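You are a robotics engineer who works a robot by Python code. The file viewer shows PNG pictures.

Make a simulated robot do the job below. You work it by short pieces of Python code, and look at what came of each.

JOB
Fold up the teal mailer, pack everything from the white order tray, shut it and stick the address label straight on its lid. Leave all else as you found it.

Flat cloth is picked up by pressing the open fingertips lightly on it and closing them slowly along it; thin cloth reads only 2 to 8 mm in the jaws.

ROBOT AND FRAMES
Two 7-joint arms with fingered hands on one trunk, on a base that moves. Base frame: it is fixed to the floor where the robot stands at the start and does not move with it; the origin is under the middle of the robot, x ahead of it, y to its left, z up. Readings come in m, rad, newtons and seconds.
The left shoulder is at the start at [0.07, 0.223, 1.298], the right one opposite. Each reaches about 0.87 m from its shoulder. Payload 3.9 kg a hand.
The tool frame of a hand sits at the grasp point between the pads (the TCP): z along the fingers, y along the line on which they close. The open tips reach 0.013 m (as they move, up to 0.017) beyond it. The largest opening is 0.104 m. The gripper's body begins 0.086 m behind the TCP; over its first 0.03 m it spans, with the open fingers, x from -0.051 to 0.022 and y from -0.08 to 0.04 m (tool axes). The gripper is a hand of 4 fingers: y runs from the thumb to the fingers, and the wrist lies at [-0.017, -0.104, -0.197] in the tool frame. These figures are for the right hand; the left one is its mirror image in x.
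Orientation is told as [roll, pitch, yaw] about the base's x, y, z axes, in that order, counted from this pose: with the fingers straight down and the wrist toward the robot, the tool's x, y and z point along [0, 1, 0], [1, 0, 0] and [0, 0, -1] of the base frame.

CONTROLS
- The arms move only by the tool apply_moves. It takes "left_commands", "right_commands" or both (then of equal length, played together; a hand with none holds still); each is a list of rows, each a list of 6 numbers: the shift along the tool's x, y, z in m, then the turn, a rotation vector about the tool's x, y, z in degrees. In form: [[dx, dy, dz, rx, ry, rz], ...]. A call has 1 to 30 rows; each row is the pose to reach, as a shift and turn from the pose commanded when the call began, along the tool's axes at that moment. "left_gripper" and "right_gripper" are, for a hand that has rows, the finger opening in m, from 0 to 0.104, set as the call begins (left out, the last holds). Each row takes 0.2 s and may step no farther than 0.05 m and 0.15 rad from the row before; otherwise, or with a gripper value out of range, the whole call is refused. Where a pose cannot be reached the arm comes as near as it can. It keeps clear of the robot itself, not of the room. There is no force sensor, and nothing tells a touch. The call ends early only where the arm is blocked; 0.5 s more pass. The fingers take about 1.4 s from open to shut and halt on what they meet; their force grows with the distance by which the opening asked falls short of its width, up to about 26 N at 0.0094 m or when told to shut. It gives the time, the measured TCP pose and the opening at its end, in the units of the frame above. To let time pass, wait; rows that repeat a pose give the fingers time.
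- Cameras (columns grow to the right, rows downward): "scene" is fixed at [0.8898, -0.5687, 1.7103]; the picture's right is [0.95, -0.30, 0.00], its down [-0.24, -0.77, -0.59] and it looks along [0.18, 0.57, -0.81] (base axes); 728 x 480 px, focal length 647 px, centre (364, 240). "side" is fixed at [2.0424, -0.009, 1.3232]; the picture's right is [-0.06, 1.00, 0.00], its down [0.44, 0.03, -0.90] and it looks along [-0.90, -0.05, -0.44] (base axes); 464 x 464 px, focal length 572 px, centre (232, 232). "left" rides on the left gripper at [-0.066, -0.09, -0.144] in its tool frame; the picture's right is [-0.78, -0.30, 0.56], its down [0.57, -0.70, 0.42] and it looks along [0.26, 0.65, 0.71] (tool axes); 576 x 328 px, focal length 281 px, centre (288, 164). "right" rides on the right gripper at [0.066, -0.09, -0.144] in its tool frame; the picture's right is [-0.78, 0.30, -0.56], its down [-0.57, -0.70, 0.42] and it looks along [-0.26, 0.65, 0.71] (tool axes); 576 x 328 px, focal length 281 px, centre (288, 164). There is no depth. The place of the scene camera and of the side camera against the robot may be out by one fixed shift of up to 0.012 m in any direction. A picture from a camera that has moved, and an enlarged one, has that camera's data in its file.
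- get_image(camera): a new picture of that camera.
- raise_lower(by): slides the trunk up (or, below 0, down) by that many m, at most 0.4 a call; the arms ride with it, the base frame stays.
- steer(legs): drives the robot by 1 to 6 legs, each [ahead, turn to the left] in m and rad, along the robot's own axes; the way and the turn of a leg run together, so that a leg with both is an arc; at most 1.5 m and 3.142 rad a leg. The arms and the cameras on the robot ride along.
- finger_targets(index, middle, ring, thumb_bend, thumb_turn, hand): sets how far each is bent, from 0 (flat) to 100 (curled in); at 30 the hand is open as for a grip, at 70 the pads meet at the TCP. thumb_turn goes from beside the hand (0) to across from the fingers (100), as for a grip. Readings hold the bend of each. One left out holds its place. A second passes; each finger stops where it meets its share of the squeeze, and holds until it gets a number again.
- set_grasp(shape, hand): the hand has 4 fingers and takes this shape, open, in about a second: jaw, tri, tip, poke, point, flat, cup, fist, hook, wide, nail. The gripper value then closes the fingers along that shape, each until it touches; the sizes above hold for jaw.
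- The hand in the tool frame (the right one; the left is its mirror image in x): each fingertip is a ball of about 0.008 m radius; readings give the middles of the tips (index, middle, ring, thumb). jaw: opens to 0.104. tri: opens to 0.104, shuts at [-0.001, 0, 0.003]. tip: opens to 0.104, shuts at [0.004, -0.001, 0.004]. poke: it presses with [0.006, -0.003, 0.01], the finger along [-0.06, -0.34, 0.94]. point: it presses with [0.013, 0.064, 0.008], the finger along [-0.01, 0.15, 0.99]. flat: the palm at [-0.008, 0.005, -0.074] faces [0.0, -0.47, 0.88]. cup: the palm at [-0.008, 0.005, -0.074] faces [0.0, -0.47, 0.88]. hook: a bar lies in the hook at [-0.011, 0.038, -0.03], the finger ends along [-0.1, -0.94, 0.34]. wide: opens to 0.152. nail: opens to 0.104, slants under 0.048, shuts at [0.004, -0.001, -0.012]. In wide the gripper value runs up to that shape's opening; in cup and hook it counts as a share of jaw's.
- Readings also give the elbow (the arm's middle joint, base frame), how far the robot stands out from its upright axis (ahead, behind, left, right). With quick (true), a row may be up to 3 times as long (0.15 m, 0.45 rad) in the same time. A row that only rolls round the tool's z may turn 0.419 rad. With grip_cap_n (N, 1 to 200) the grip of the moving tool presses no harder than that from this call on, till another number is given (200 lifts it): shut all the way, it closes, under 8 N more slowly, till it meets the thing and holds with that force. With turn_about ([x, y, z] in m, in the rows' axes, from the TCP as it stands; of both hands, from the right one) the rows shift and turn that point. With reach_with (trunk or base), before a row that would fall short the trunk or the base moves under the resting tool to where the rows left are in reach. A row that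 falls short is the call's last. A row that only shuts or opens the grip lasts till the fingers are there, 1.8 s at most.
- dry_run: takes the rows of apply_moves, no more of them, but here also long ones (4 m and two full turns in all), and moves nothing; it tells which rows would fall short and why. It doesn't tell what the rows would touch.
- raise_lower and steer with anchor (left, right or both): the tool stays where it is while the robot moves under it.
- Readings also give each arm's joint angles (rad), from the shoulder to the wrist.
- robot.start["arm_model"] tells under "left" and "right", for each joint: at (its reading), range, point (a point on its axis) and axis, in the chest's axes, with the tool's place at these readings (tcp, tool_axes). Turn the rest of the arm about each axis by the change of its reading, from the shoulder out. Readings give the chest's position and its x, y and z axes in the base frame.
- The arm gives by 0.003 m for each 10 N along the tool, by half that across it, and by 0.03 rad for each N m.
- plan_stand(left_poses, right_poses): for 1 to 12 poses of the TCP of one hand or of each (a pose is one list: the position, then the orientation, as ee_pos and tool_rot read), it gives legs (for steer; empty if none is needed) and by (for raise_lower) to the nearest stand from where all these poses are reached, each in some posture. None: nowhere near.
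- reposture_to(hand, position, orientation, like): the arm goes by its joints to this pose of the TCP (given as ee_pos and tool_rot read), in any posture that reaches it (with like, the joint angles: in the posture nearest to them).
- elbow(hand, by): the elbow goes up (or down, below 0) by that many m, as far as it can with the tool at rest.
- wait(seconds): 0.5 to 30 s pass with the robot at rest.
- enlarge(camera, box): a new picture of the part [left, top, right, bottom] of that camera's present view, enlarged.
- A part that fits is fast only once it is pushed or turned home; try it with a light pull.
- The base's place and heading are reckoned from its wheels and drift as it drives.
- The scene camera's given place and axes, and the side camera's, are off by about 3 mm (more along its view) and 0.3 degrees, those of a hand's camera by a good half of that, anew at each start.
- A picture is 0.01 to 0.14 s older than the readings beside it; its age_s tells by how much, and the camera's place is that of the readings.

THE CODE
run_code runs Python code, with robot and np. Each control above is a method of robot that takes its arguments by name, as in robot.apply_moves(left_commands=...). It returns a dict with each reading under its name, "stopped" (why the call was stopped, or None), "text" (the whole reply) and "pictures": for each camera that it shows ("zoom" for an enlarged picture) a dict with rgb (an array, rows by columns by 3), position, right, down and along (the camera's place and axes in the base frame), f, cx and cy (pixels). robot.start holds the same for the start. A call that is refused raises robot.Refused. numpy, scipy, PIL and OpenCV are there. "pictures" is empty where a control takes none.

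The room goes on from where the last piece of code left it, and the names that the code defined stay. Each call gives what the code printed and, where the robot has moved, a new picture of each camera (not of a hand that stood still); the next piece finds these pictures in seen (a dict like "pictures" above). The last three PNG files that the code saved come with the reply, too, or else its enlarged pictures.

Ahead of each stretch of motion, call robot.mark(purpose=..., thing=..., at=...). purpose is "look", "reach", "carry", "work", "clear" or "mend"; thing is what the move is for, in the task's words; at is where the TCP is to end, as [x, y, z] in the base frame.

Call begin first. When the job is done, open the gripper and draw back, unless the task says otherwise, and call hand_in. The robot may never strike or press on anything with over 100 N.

Request:
begin()

```text
The code runs in /workdir/runs/start0.
time: 0.0
left_ee_pos: [0.5004, 0.177, 0.966]
left_tool_rot: [0.0, 0.001, -0.001]
left_finger_gap: 0.1041
left_shape: jaw
left_bend: [30.0, 30.0, 30.0, 30.0, 98.0]
left_fingertips: [[-0.012, 0.059, 0.0032], [0.0106, 0.0596, 0.0039], [0.0346, 0.0601, 0.0006], [0.0004, -0.0604, 0.0012]]
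left_joint angles: [-0.016, 0.216, -0.36, 2.162, -0.056, -1.473, 0.415]
left_elbow: [0.0926, 0.2774, 1.0133]
right_ee_pos: [0.3485, -0.1281, 0.9384]
right_tool_rot: [0.0, 0.001, -0.001]
right_finger_gap: 0.1034
right_shape: jaw
right_bend: [30.0, 30.0, 30.0, 30.0, 98.0]
right_fingertips: [[0.0123, 0.059, 0.0021], [-0.0114, 0.0599, 0.0041], [-0.0348, 0.0587, -0.0004], [0.0001, -0.0594, 0.0008]]
right_joint angles: [-0.536, 0.237, -0.707, 2.442, -0.457, -1.311, 0.518]
right_elbow: [-0.0682, -0.2624, 1.0427]
trunk travel left (down, up): [-0.751, 0.189]
robot x, y, heading: [0.0003, 0.0017, 0.002]
stands out: [0.578, 0.235, 0.34, 0.336]
chest position: [-0.0005, 0.0, 1.2982]
chest axes: [[1.0, 0.0, -0.0001], [0.0, 1.0, 0.0], [0.0001, 0.0, 1.0]]
at 0 s; pictures: scene, right, left, side
```

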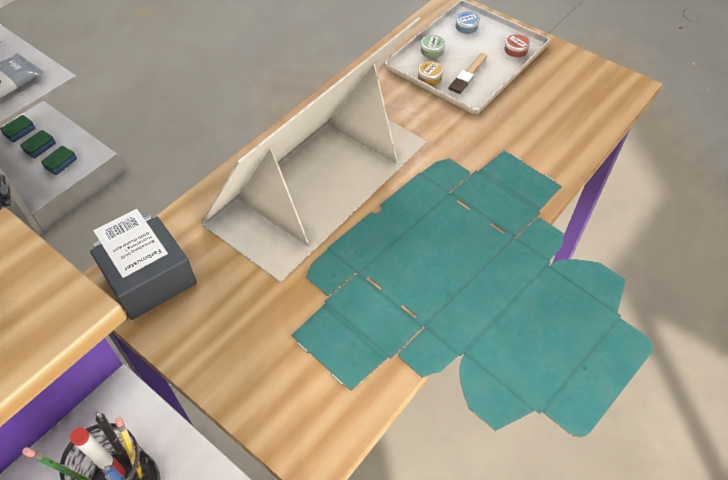

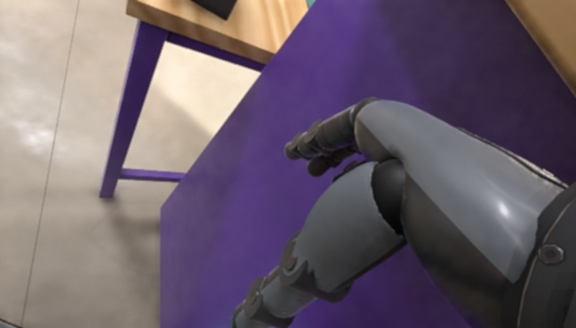

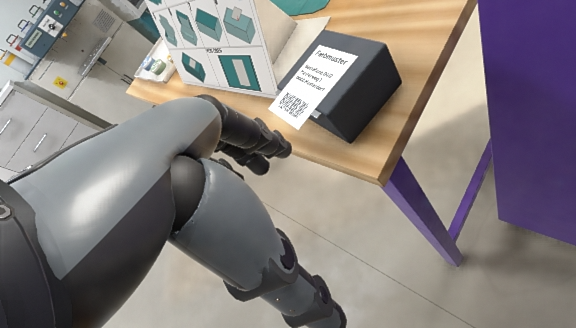

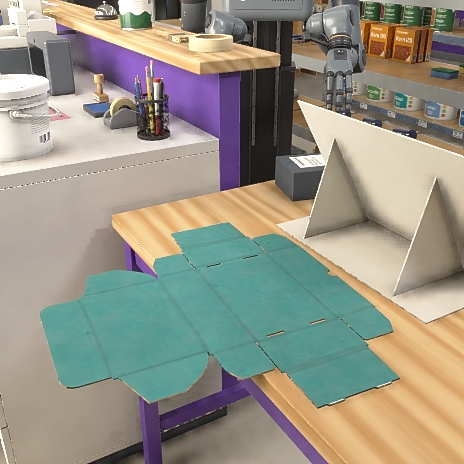

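```python
import numpy as np, json
from PIL import Image
print(robot.start.keys())
print(robot.start['text'] if 'text' in robot.start else '')
print(json.dumps(robot.start['arm_model'],default=lambda o:np.asarray(o).tolist()))
for k,v in robot.start['pictures'].items():
    print(k,{kk:vv for kk,vv in v.items() if kk!='rgb'})
r=robot.enlarge(camera='left',box=[130,0,330,130])
r=robot.enlarge(camera='scene',box=[370,0,570,130])
r=robot.enlarge(camera='scene',box=[280,130,670,450])
```

```text
dict_keys(['stopped', 'text', 'time', 'left_ee_pos', 'left_tool_rot', 'left_finger_gap', 'left_shape', 'left_bend', 'left_fingertips', 'left_joint angles', 'left_elbow', 'right_ee_pos', 'right_tool_rot', 'right_finger_gap', 'right_shape', 'right_bend', 'right_fingertips', 'right_joint angles', 'right_elbow', 'trunk travel left (down, up)', 'robot x, y, heading', 'stands out', 'chest position', 'chest axes', 'pictures', 'arm_model'])
time: 0.0
left_ee_pos: [0.5004, 0.177, 0.966]
left_tool_rot: [0.0, 0.001, -0.001]
left_finger_gap: 0.1041
left_shape: jaw
left_bend: [30.0, 30.0, 30.0, 30.0, 98.0]
left_fingertips: [[-0.012, 0.059, 0.0032], [0.0106, 0.0596, 0.0039], [0.0346, 0.0601, 0.0006], [0.0004, -0.0604, 0.0012]]
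left_joint angles: [-0.016, 0.216, -0.36, 2.162, -0.056, -1.473, 0.415]
left_elbow: [0.0926, 0.2774, 1.0133]
right_ee_pos: [0.3485, -0.1281, 0.9384]
right_tool_rot: [0.0, 0.001, -0.001]
right_finger_gap: 0.1034
right_shape: jaw
right_bend: [30.0, 30.0, 30.0, 30.0, 98.0]
right_fingertips: [[0.0123, 0.059, 0.0021], [-0.0114, 0.0599, 0.0041], [-0.0348, 0.0587, -0.0004], [0.0001, -0.0594, 0.0008]]
right_joint angles: [-0.536, 0.237, -0.707, 2.442, -0.457, -1.311, 0.518]
right_elbow: [-0.0682, -0.2624, 1.0427]
trunk travel left (down, up): [-0.751, 0.189]
robot x, y, heading: [0.0003, 0.0017, 0.002]
stands out: [0.578, 0.235, 0.34, 0.336]
chest position: [-0.0005, 0.0, 1.2982]
chest axes: [[1.0, 0.0, -0.0001], [0.0, 1.0, 0.0], [0.0001, 0.0, 1.0]]
{"left": {"at": [-0.01571, 0.21642, -0.36024, 2.16229, -0.05533, -1.47271, 0.41521], "range": [[-1.15192, 2.96706], [-0.40143, 2.56563], [-2.56563, 2.56563], [0.03491, 2.51327], [-2.86234, 2.86234], [-2.00713, 2.00713], [-3.00197, 3.00197]], "point": [[0.0699, 0.1535, 0.0001], [0.0696, 0.223, 0.0001], [0.0682, 0.2416, -0.0846], [0.0929, 0.275, -0.285], [0.1938, 0.2308, -0.2594], [0.3958, 0.194, -0.1355], [0.4289, 0.194, -0.1794]], "axis": [[0.0, -0.9553, -0.2955], [0.9999, 0.0047, -0.015], [0.0156, -0.2146, 0.9766], [-0.3511, -0.9157, -0.1956], [-0.7859, 0.4018, -0.47], [-0.3224, -0.9149, -0.243], [-0.602, 0.0001, 0.7985]], "slides": [false, false, false, false, false, false, false], "tcp": [0.5003, 0.1772, -0.332], "tool_axes": [[0.0004, 1.0, 0.0001], [1.0, -0.0004, 0.0003], [0.0003, 0.0001, -1.0]]}, "right": {"at": [-0.53634, 0.23667, -0.70651, 2.44189, -0.45693, -1.31161, 0.51854], "range": [[-1.15192, 2.96706], [-0.40143, 2.56563], [-2.56563, 2.56563], [0.03491, 2.51327], [-2.86234, 2.86234], [-2.00713, 2.00713], [-3.00197, 3.00197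]], "point": [[0.0699, -0.1536, 0.0001], [0.0594, -0.2222, 0.0028], [0.0152, -0.239, -0.0699], [-0.0679, -0.2627, -0.2553], [0.0276, -0.2024, -0.2507], [0.2431, -0.1449, -0.1626], [0.2762, -0.1449, -0.2066]], "axis": [[0.0, -0.9553, 0.2955], [-0.8596, 0.151, 0.4881], [-0.5099, -0.193, -0.8383], [0.5334, -0.8355, -0.132], [0.8247, 0.479, 0.3007], [0.3958, -0.8686, 0.2982], [0.6019, 0.0001, -0.7986]], "slides": [false, false, false, false, false, false, false], "tcp": [0.3476, -0.1281, -0.3592], "tool_axes": [[0.0, 1.0, 0.0001], [1.0, 0.0, 0.0001], [0.0001, 0.0001, -1.0]]}}
scene {'position': array([ 0.8898, -0.5687,  1.7103]), 'right': array([ 0.953 , -0.3031,  0.    ]), 'down': array([-0.244 , -0.7672, -0.5931]), 'along': array([ 0.1798,  0.5652, -0.8051]), 'f': 646.7, 'cx': 364.0, 'cy': 240.0, 'age_s': 0.027}
right {'position': array([ 0.2571, -0.0612,  1.0821]), 'right': array([ 0.2955, -0.777 ,  0.5558]), 'down': array([-0.7008, -0.5717, -0.4267]), 'along': array([ 0.6494, -0.2634, -0.7135]), 'f': 281.2, 'cx': 288.0, 'cy': 164.0, 'age_s': 0.032}
left {'position': array([0.4098, 0.1123, 1.1098]), 'right': array([-0.2959, -0.7757, -0.5574]), 'down': array([-0.7006,  0.5729, -0.4253]), 'along': array([ 0.6493,  0.2646, -0.713 ]), 'f': 281.2, 'cx': 288.0, 'cy': 164.0, 'age_s': 0.043}
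side {'position': array([ 2.0424, -0.009 ,  1.3232]), 'right': array([-0.0596,  0.9982,  0.    ]), 'down': array([ 0.4381,  0.0262, -0.8985]), 'along': array([-0.8969, -0.0536, -0.4389]), 'f': 572.0, 'cx': 232.0, 'cy': 232.0, 'age_s': 0.035}
at 0 s; pictures: 002_zoom.png, 003_zoom.png, 004_zoom.png
```

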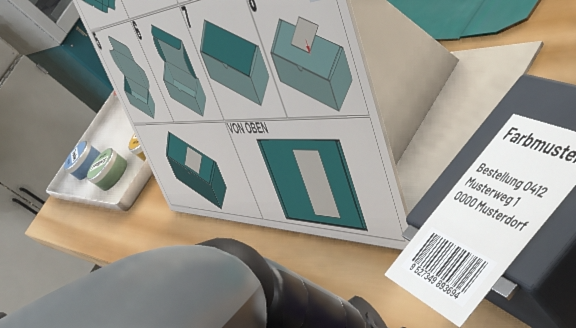

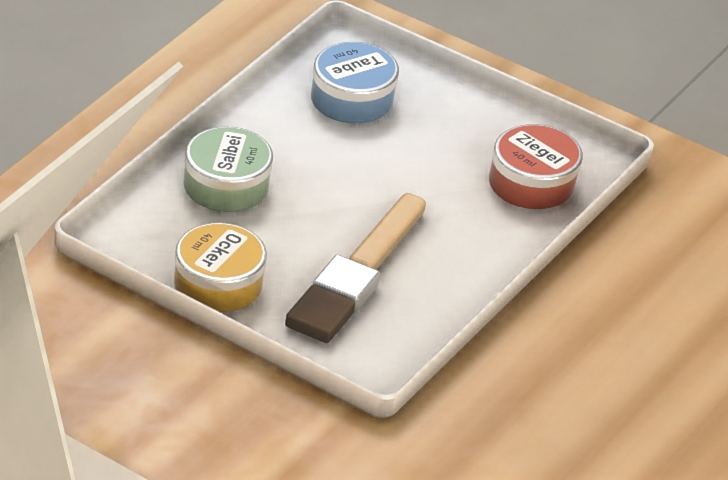

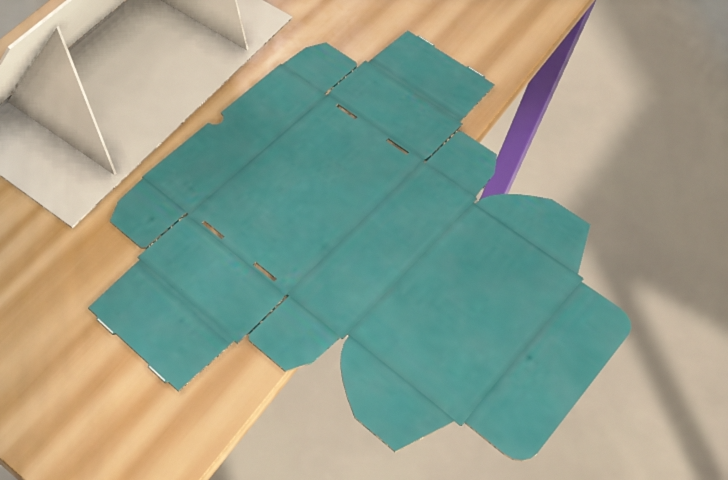

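```python
import cv2
def save(name,rgb,scale=1):
    im=Image.fromarray(np.asarray(rgb).astype(np.uint8))
    if scale!=1: im=im.resize((int(im.width*scale),int(im.height*scale)),Image.LANCZOS)
    im.save(name)
r=robot.enlarge(camera='left',box=[140,0,280,80])
print({k:v for k,v in r['pictures']['zoom'].items() if k!='rgb'})
save('a.png',r['pictures']['zoom']['rgb'],2)
r=robot.enlarge(camera='side',box=[30,140,410,420])
save('b.png',r['pictures']['zoom']['rgb'],2)
r=robot.enlarge(camera='side',box=[200,0,464,264])
save('c.png',r['pictures']['zoom']['rgb'],2)
```

```text
{'position': array([0.4098, 0.1123, 1.1098]), 'right': array([-0.2959, -0.7757, -0.5574]), 'down': array([-0.7006,  0.5729, -0.4253]), 'along': array([ 0.6493,  0.2646, -0.713 ]), 'f': 1153.1, 'cx': 607.8, 'cy': 672.4, 'age_s': 0.043}
at 0 s; pictures: a.png, b.png, c.png
```

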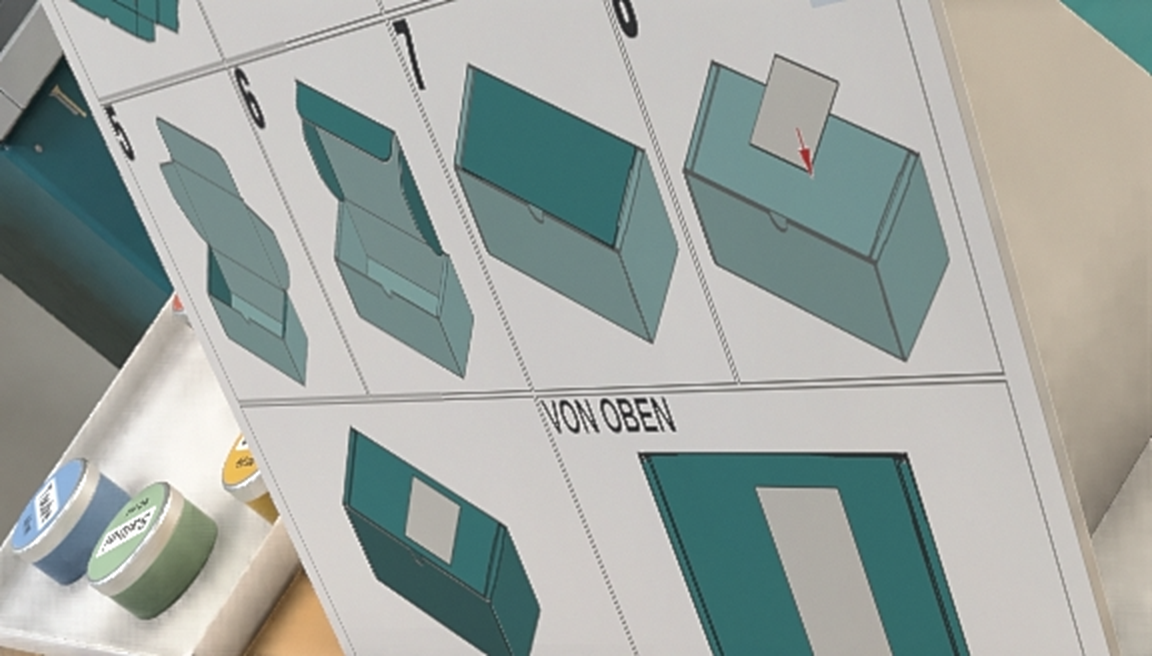

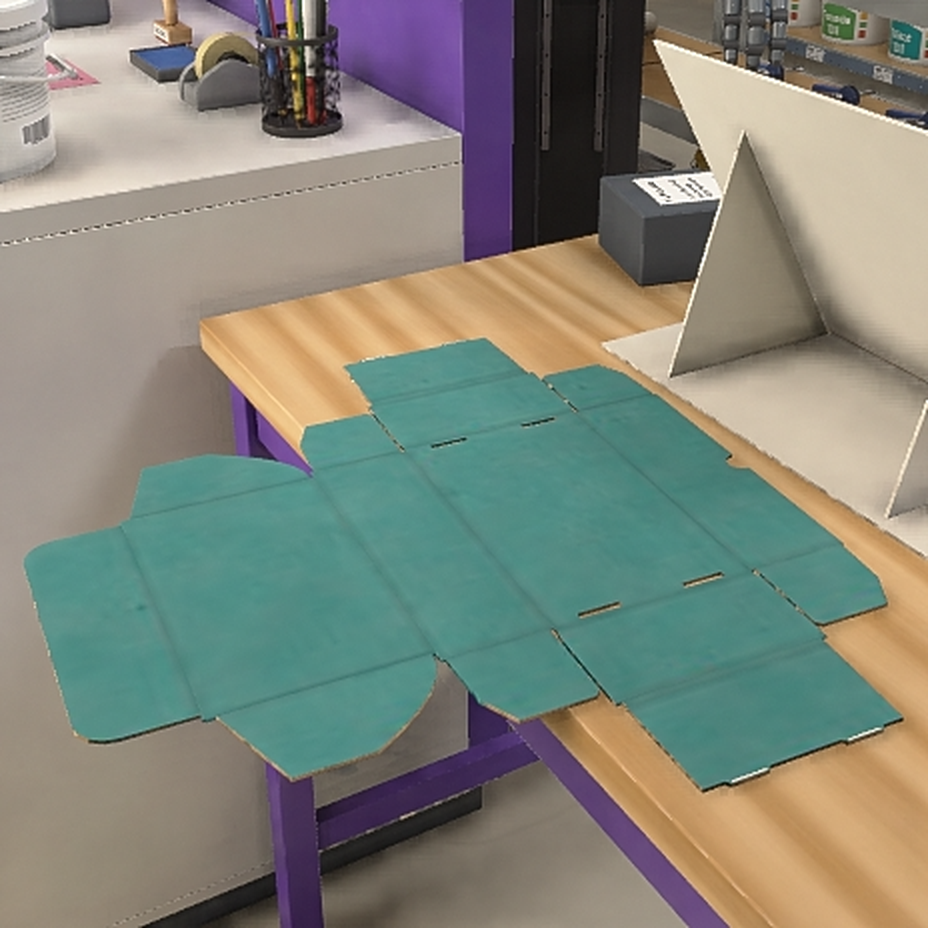

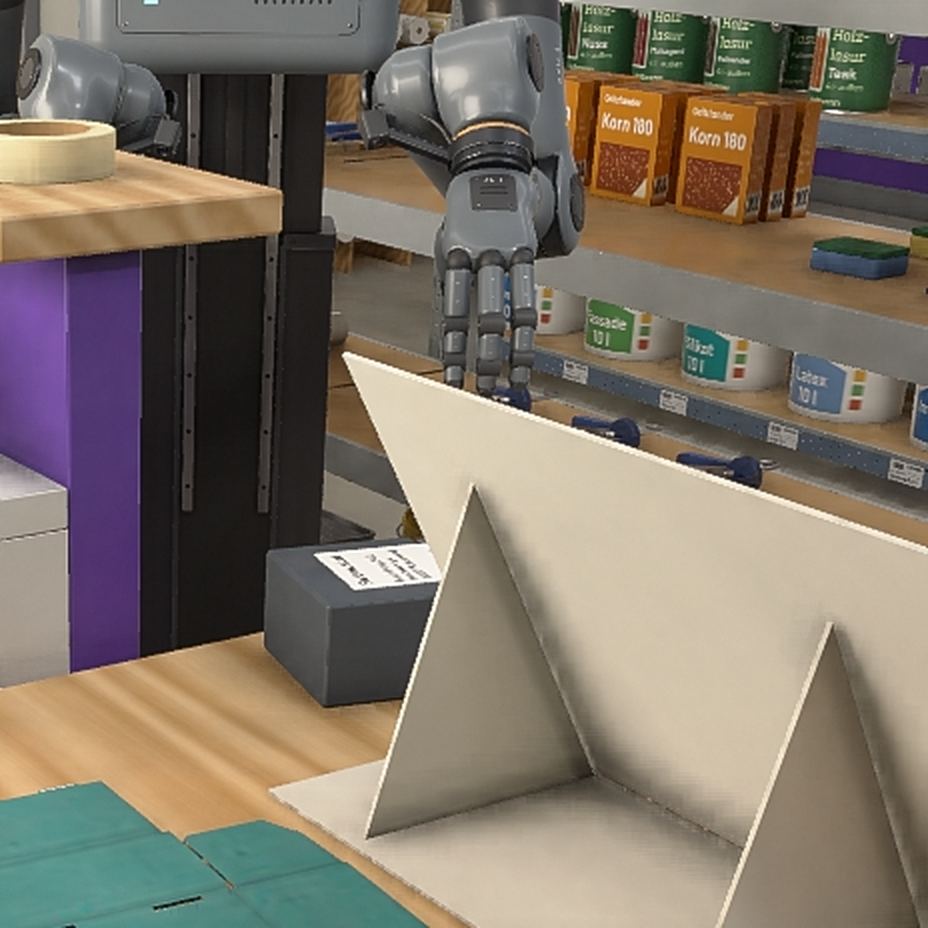

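```python
P0=robot.start['pictures']
def ray(p,u,v):
    d=np.array(p['along'])+np.array(p['right'])*(u-p['cx'])/p['f']+np.array(p['down'])*(v-p['cy'])/p['f']
    return np.array(p['position'],float),d/np.linalg.norm(d)
def onz(p,u,v,z):
    o,d=ray(p,u,v); return o+d*(z-o[2])/d[2]
def tri(*obs):
    A=np.zeros((3,3));b=np.zeros(3);rs=[]
    for p,u,v in obs:
        o,d=ray(p,u,v);M=np.eye(3)-np.outer(d,d);A+=M;b+=M@o;rs.append((o,M))
    x=np.linalg.solve(A,b)
    return x,max(np.linalg.norm(M@(x-o)) for o,M in rs)
def proj(p,X):
    d=np.array(X,float)-p['position'];z=d@p['along']
    return np.array([p['cx']+p['f']*(d@p['right'])/z,p['cy']+p['f']*(d@p['down'])/z])
np.set_printoptions(precision=4,suppress=True,linewidth=150)
zs=robot.enlarge(camera='scene',box=[280,130,670,450])['pictures']['zoom']
zd=robot.enlarge(camera='side',box=[30,140,410,420])['pictures']['zoom']
print(zs['rgb'].shape,zd['rgb'].shape,zs['f'],zs['cx'],zs['cy'],zd['f'],zd['cx'],zd['cy'])
pairs={'slotA1':((213,229),(538,423)),'slotA2':((265,271),(448,442)),'slotB1':((347,111),(703,579)),'slotB2':((398,146),(599,609)),
'cornerA_in':((88,308),(485,338)),'cornerA_out':((178,390),(345,364)),'cB1':((410,31),(903,718)),'cB2':((494,85),(702,791)),'dustA':((394,451),(141,468)),'dustB':((590,226),(292,779))}
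for k,(a,b) in pairs.items():
    print(k,*tri((zs,*a),(zd,b[0]/2,b[1]/2)))
S=P0['scene'];D=P0['side']
print('sign top L',tri((S,238,159),(D,200+344*264/928,353*264/928)))
print('sign base corner',tri((S,279,280),(D,200+271*264/928,791*264/928)))
print('gusset top',tri((S,271,149),(D,200+473*264/928,485*264/928)))
print('gusset foot',tri((S,307,245),(D,200+367*264/928,838*264/928)))
print('gusset root',tri((S,240,186),(D,200+592*264/928,775*264/928)))
```

```text
(480, 728, 3) (464, 464, 3) 970.1 197.5 165.0 698.5 246.7 180.7
slotA1 [ 1.0827 -0.0272  0.8041] 0.0050180045502240655
slotA2 [ 1.1192 -0.0946  0.8048] 0.004621253856301363
slotB1 [1.2888 0.0844 0.8051] 0.004036412092645432
slotB2 [1.3254 0.0174 0.805 ] 0.003891769084951756
cornerA_in [ 0.9278 -0.0792  0.8031] 0.004412441769265342
cornerA_out [ 0.9908 -0.1943  0.8043] 0.0035492850797447365
cB1 [1.4179 0.1844 0.8053] 0.002924717787759305
cB2 [1.479  0.0697 0.8032] 0.003741349748818142
dustA [ 1.17   -0.3161  0.8032] 0.004645239571420024
dustB [ 1.4834 -0.1463  0.8024] 0.0026676336652681812
sign top L (array([0.9121, 0.0575, 1.0663]), np.float64(0.006110689122636661))
sign base corner (array([0.9334, 0.0257, 0.8034]), np.float64(0.005427620537422584))
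gusset top (array([0.9652, 0.1265, 1.0055]), np.float64(0.0034316084039203772))
gusset foot (array([0.9957, 0.0803, 0.8044]), np.float64(0.0054710916330355614))
gusset root (array([0.9124, 0.2265, 0.8163]), np.float64(0.013596912517734958))
at 0 s; pictures: 008_zoom.png, 009_zoom.png
```

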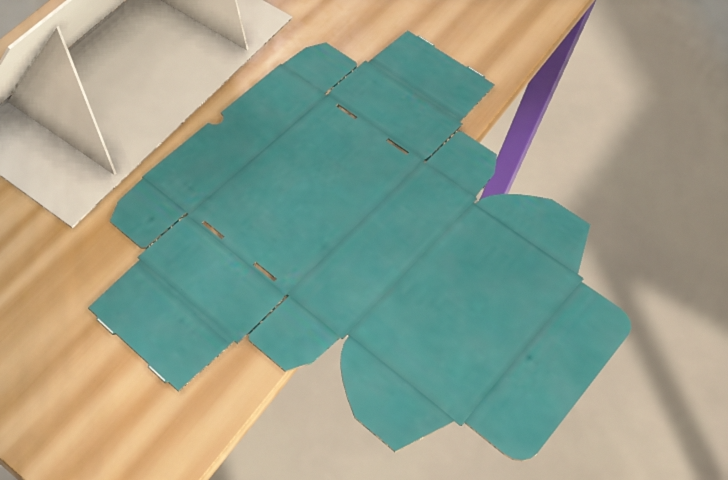

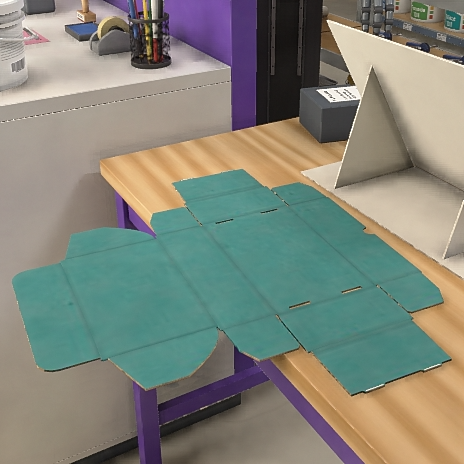

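```python
TH=np.arctan2(0.0844+0.0272+0.0174+0.0946,1.2888-1.0827+1.3254-1.1192);print(np.degrees(TH))
U=np.array([np.cos(TH),np.sin(TH),0]);V=np.array([-np.sin(TH),np.cos(TH),0]);Z=np.array([0,0,1.])
C0=np.array([(1.0827+1.1192+1.2888+1.3254)/4,(-0.0272-0.0946+0.0844+0.0174)/4,0]);print(C0)
def W(u,v,z): return C0+U*u+V*v+Z*z
def T(X): d=np.array(X)-C0; return np.array([d@U,d@V,d[2]])
def ortho(p,z,ur,vr,res=0.001,grid=0.05,WW=None):
    WW=WW or W
    us=np.arange(ur[0],ur[1],res);vs=np.arange(vr[1],vr[0],-res)
    uu,vv=np.meshgrid(us,vs)
    o=WW(0,0,z);X=o+uu[...,None]*(WW(1,0,z)-o)+vv[...,None]*(WW(0,1,z)-o)
    d=X-p['position'];zz=d@p['along']
    mx=p['cx']+p['f']*(d@p['right'])/zz-0.5;my=p['cy']+p['f']*(d@p['down'])/zz-0.5
    mx[zz<0]=-10
    im=cv2.remap(np.ascontiguousarray(p['rgb']).astype(np.uint8),mx.astype(np.float32),my.astype(np.float32),cv2.INTER_CUBIC)
    if grid:
        ov=im.copy()
        for g in np.arange(np.ceil(ur[0]/grid),ur[1]/grid):
            x=int(round((g*grid-ur[0])/res));cv2.line(ov,(x,0),(x,im.shape[0]),(255,255,0),1);cv2.putText(im,'%.2f'%(g*grid),(x+2,12),0,0.38,(255,0,0),1);cv2.putText(ov,'%.2f'%(g*grid),(x+2,12),0,0.38,(255,0,0),1)
        for g in np.arange(np.ceil(vr[0]/grid),vr[1]/grid):
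            y=int(round((vr[1]-g*grid)/res));cv2.line(ov,(0,y),(im.shape[1],y),(255,255,0),1);cv2.putText(im,'%.2f'%(g*grid),(2,y-2),0,0.38,(255,0,0),1);cv2.putText(ov,'%.2f'%(g*grid),(2,y-2),0,0.38,(255,0,0),1)
        im=cv2.addWeighted(im,0.75,ov,0.25,0)
    return im
save('a.png',ortho(S,0.803,(-0.7,0.9),(-0.5,0.6),0.0014,0.1))
save('b.png',ortho(zs,0.804,(-0.32,0.32),(-0.42,0.2),0.0006,0.05))
save('c.png',ortho(zd,0.804,(-0.32,0.32),(-0.42,0.2),0.0006,0.05))
print(T([0,0,0]),T(S['position']),T(D['position']))
```

```text
28.47201958943385
[ 1.204 -0.005  0.   ]
[-1.056   0.5784  0.    ] [-0.545  -0.3457  1.7103] [ 0.7351 -0.4032  1.3232]
at 0 s; pictures: a.png, b.png, c.png
```

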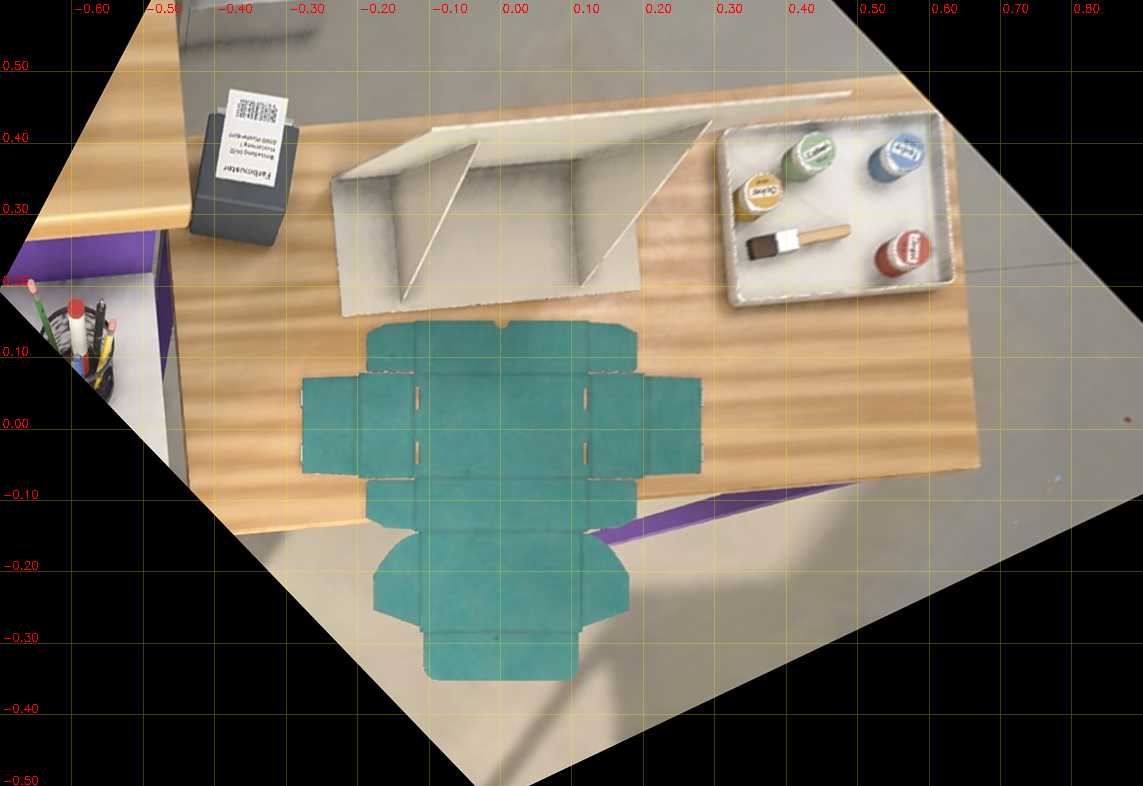

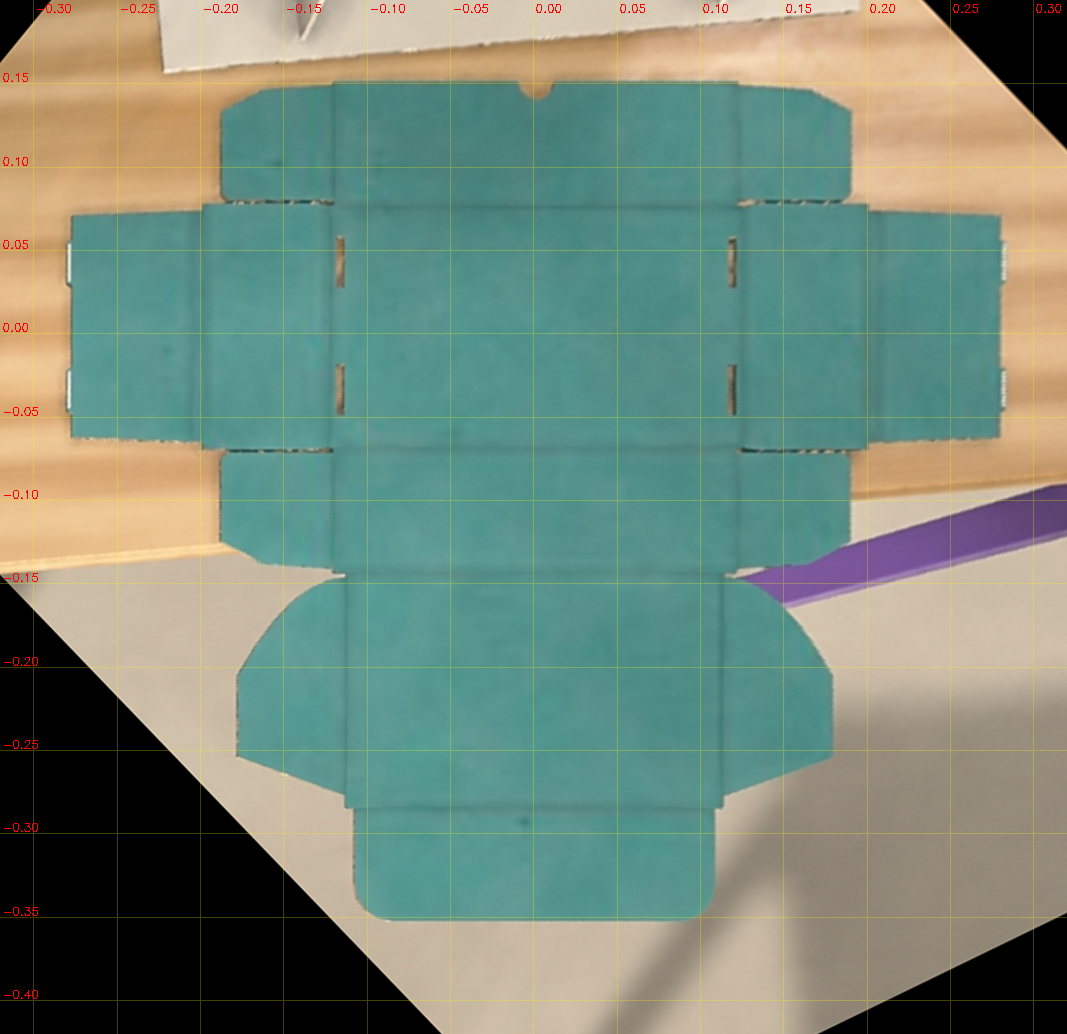

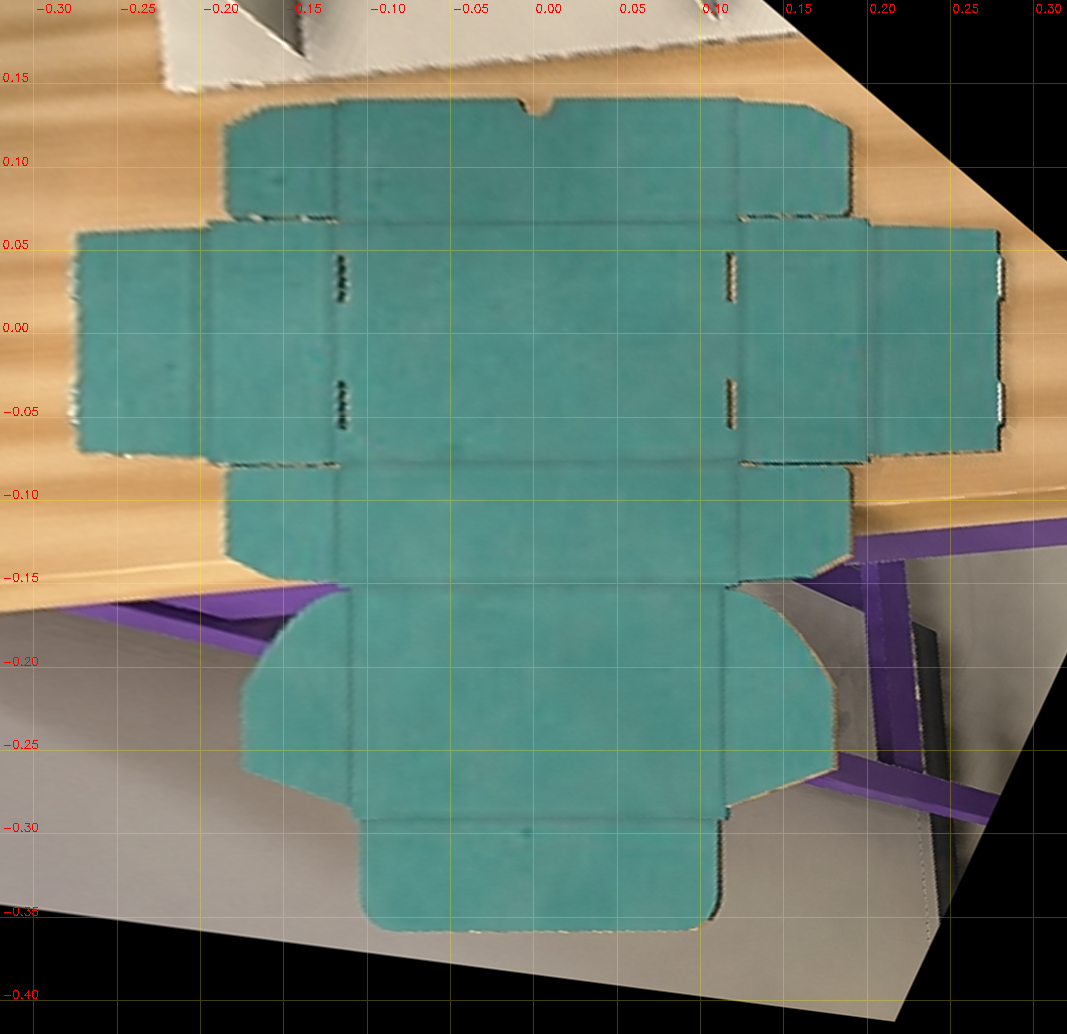

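```python
ims=[ortho(P0[c],0.0,(-1.6,2.6),(-1.8,2.2),0.007,0.5) for c in ['scene','side','left','right']]
save('a.png',np.vstack([np.hstack(ims[:2]),np.hstack(ims[2:])]))
z=robot.enlarge(camera='left',box=[0,0,200,190])['pictures']['zoom'];save('b.png',z['rgb'],2)
z=robot.enlarge(camera='scene',box=[0,0,360,330])['pictures']['zoom'];save('c.png',z['rgb'],2)
print([m for m in dir(robot) if not m.startswith('_')])
```

```text
['Refused', 'start']
at 0 s; pictures: a.png, b.png, c.png
```

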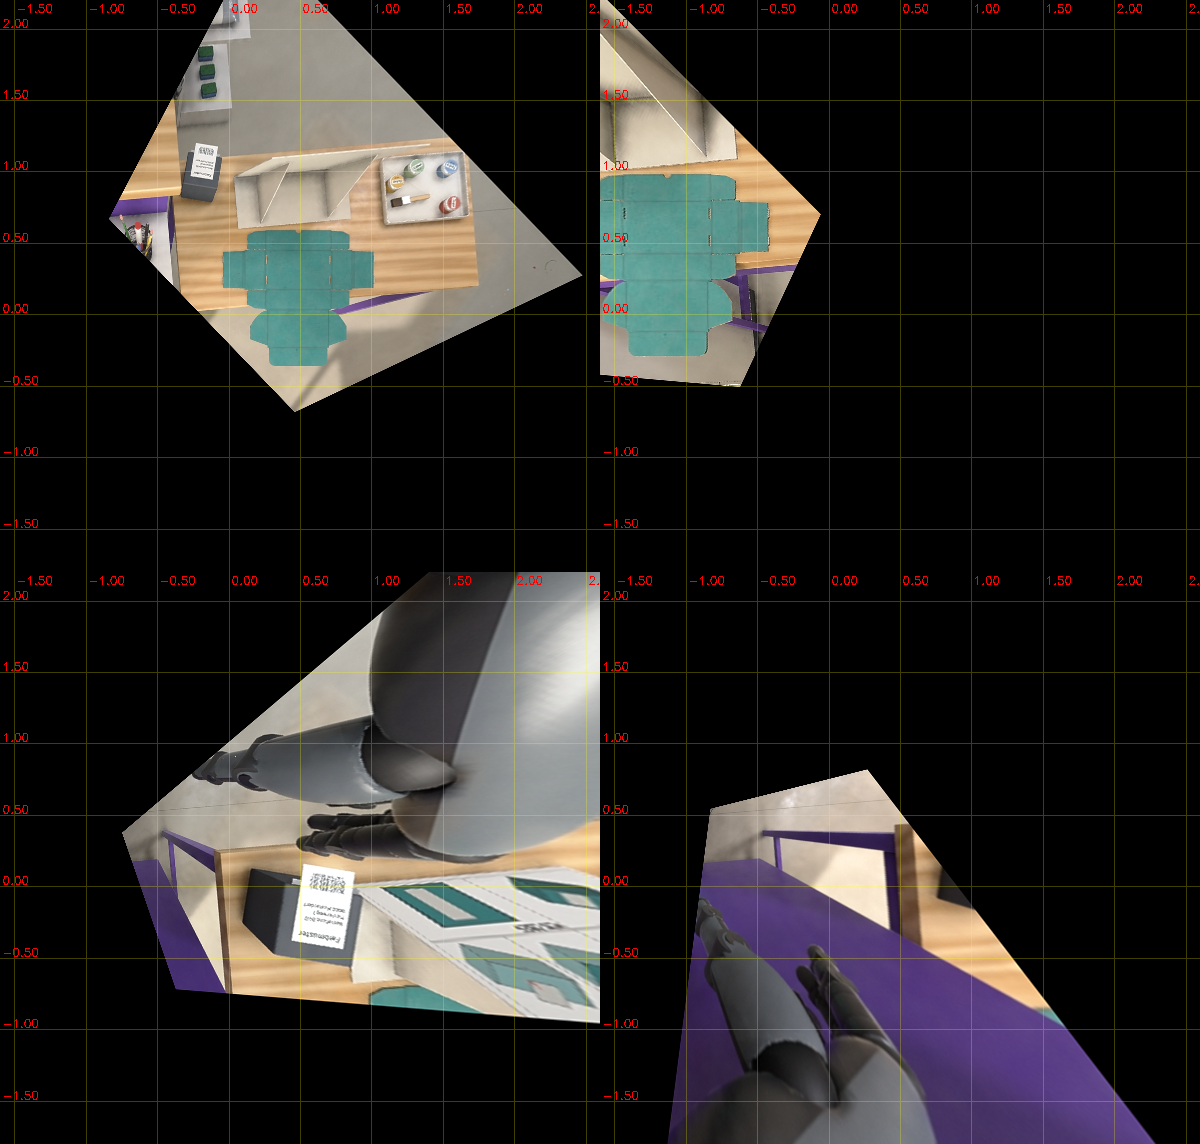

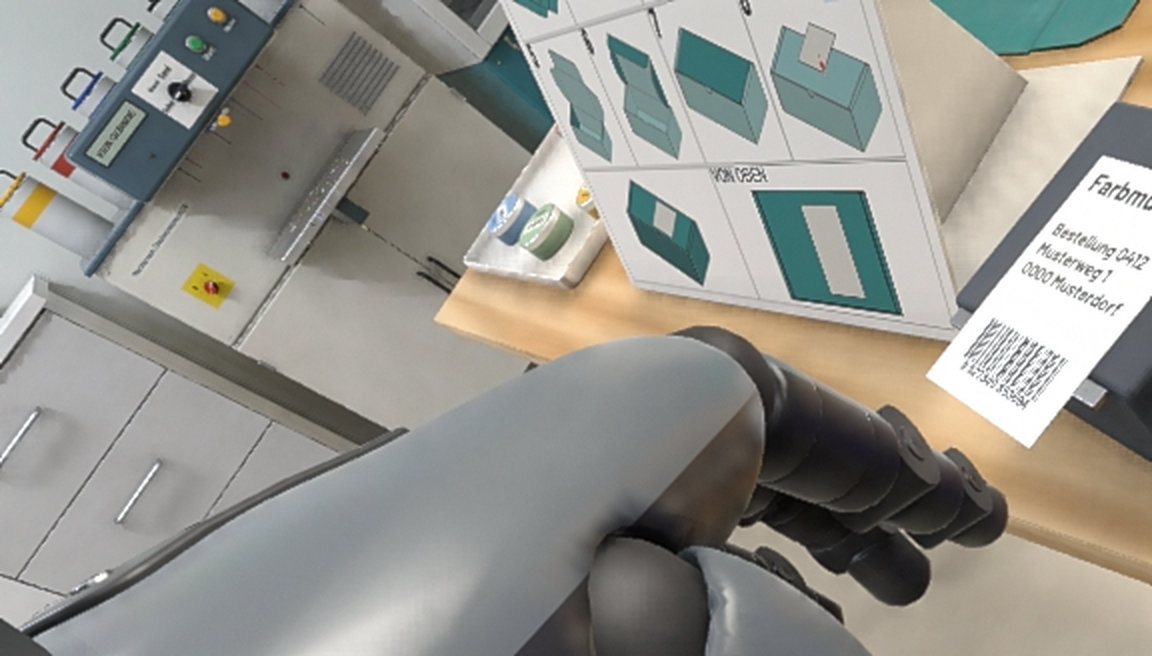

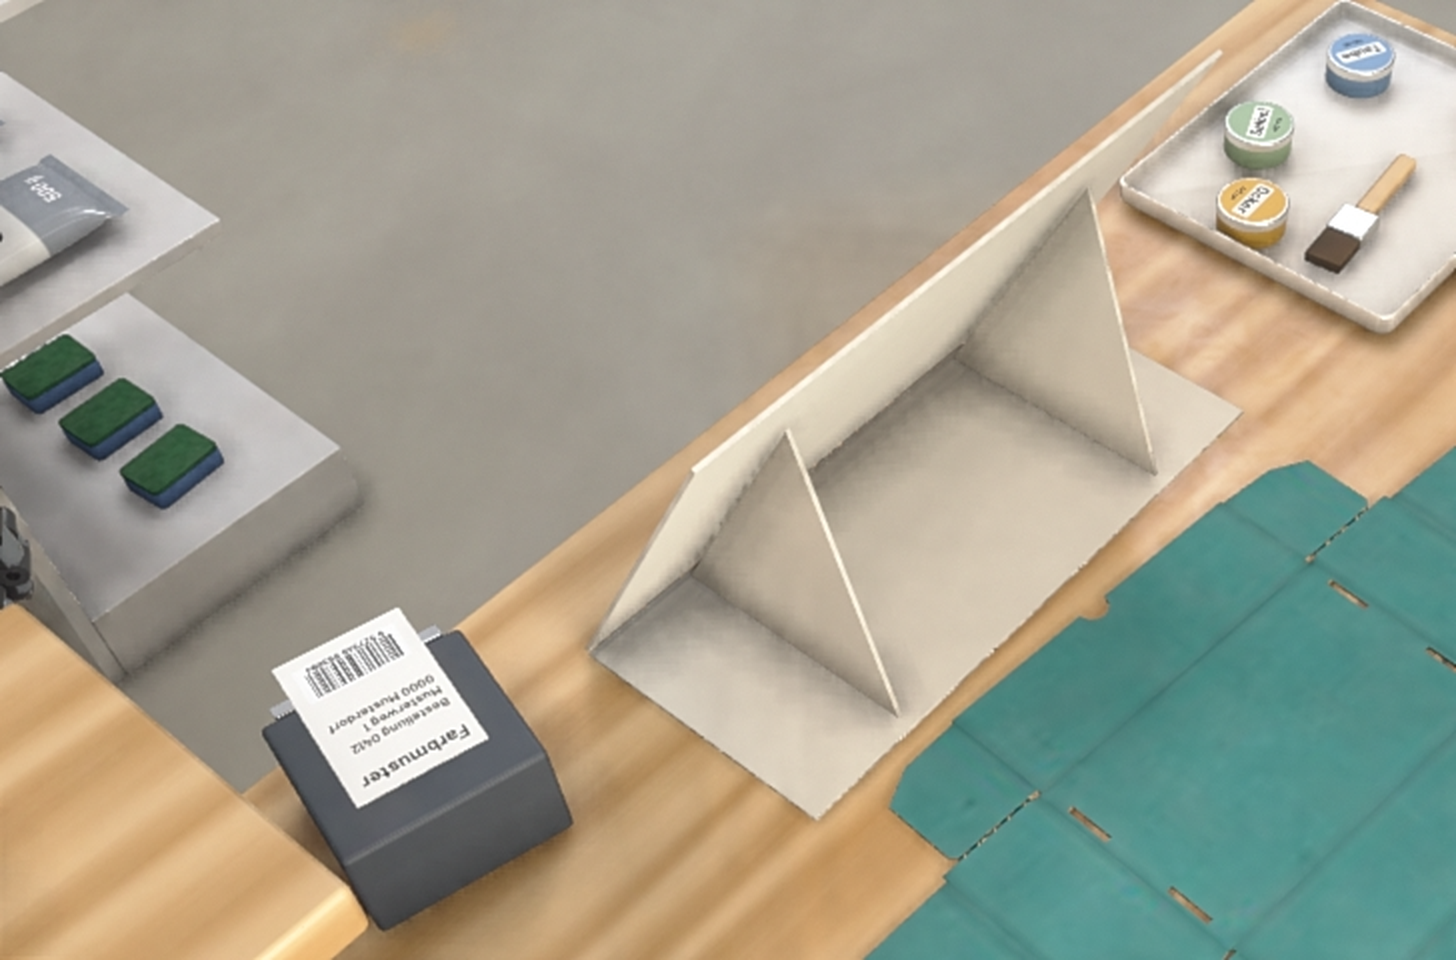

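```python
L0=P0['left'];R0c=P0['right']
def show(n,X): print(n,np.round(X,4),'T',np.round(T(X),4))
show('corner +u-v',onz(S,662,85,0.801)); show('edge -v',onz(S,346,478,0.801)); show('edge -u a',onz(S,113,333,0.801));show('edge -u b',onz(S,277,479,0.801))
show('edge +v a',onz(S,157,216,0.801));show('edge +v b',onz(S,428,0,0.801))
show('corner -u+v (left cam)',onz(L0,382,180,0.801));show('corner +u+v (left cam)',onz(L0,127,88,0.801))
show('corner -u-v (side)',onz(D,112,214,0.801))
x,e=tri((S,126,312),(D,200+281*264/928,192*264/928));show('counter top corner',x);print(e)
x2,e=tri((S,5,208),(D,200+118*264/928,152*264/928));show('counter2',x2);print(e)
show('counter edge a',onz(S,5,208,x[2]));show('counter edge b',onz(S,0,420,x[2]));show('counter edge side',onz(D,199,60,x[2]))
show('counter floor corner R',onz(R0c,160,208,0));show('counter floor R2',onz(R0c,160,327,0));show('counter floor L',onz(L0,500,218,0));show('counter floor L2',onz(L0,575,240,0))
show('leg L',onz(L0,460,266,0));show('leg R',onz(R0c,105,197,0))
show('shelf a',onz(S,125*1.0,173,0));show('shelf b',onz(S,43,233,0))
for n,(a,b) in {'tuck1':((527,459),(28,560)),'tuck2':((630,325),(90,741))}.items():
    x,e=tri((zs,*a),(zd,b[0]/2,b[1]/2));show(n,x)
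# printer / label
zp=robot.enlarge(camera='scene',box=[70,190,220,330])['pictures']['zoom'];save('a.png',zp['rgb'],1.5)
zl=robot.enlarge(camera='left',box=[255,15,415,150])['pictures']['zoom'];save('b.png',zl['rgb'],2)
zq=robot.enlarge(camera='side',box=[265,95,345,215])['pictures']['zoom'];save('c.png',zq['rgb'],2)
print(zp['rgb'].shape,zl['rgb'].shape,zq['rgb'].shape)
```

```text
corner +u-v [1.819  0.2672 0.801 ] T [ 0.6703 -0.0539  0.801 ]
edge -v [ 0.9462 -0.3099  0.801 ] T [-0.372  -0.1451  0.801 ]
edge -u a [0.6598 0.016  0.801 ] T [-0.4684  0.2779  0.801 ]
edge -u b [ 0.8556 -0.2825  0.801 ] T [-0.4386 -0.0778  0.801 ]
edge +v a [0.7549 0.2333 0.801 ] T [-0.2812  0.4236  0.801 ]
edge +v b [1.4566 0.7058 0.801 ] T [0.5609 0.5044 0.801 ]
corner -u+v (left cam) [0.5805 0.125  0.801 ] T [-0.4861  0.4115  0.801 ]
corner +u+v (left cam) [1.5259 0.7255 0.801 ] T [0.6312 0.4887 0.801 ]
corner -u-v (side) [ 0.9002 -0.3445  0.801 ] T [-0.429  -0.1536  0.801 ]
counter top corner [ 0.7299 -0.0444  1.0754] T [-0.4356  0.1914  1.0754]
0.077404335945318
counter2 [ 0.6649 -0.0657  1.1591] T [-0.5028  0.2036  1.1591]
0.032364352960767916
counter edge a [0.6139 0.0626 1.0754] T [-0.4865  0.3408  1.0754]
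counter edge b [ 0.612  -0.2269  1.0754] T [-0.6262  0.0871  1.0754]
counter edge side [ 0.5369 -0.1838  1.0754] T [-0.6717  0.1608  1.0754]
counter floor corner R [ 0.6815 -0.0603  0.    ] T [-0.4857  0.2005  0.    ]
counter floor R2 [ 0.354  -0.2761  0.    ] T [-0.8765  0.1669  0.    ]
counter floor L [ 0.6762 -0.0797  0.    ] T [-0.4996  0.1859  0.    ]
counter floor L2 [ 0.5353 -0.1835  0.    ] T [-0.6729  0.1619  0.    ]
leg L [0.6065 0.1104 0.    ] T [-0.4702  0.3863  0.    ]
leg R [0.6176 0.1072 0.    ] T [-0.462   0.3783  0.    ]
shelf a [0.5514 1.1716 0.    ] T [-0.0127  1.3454  0.    ]
shelf b [0.2675 0.9816 0.    ] T [-0.3529  1.3137  0.    ]
tuck1 [ 1.2883 -0.3593  0.7998] T [-0.0948 -0.3516  0.7998]
tuck2 [ 1.4593 -0.264   0.8002] T [ 0.1009 -0.3494  0.8002]
(480, 728, 3) (328, 576, 3) (464, 464, 3)
at 0 s; pictures: a.png, b.png, c.png
```

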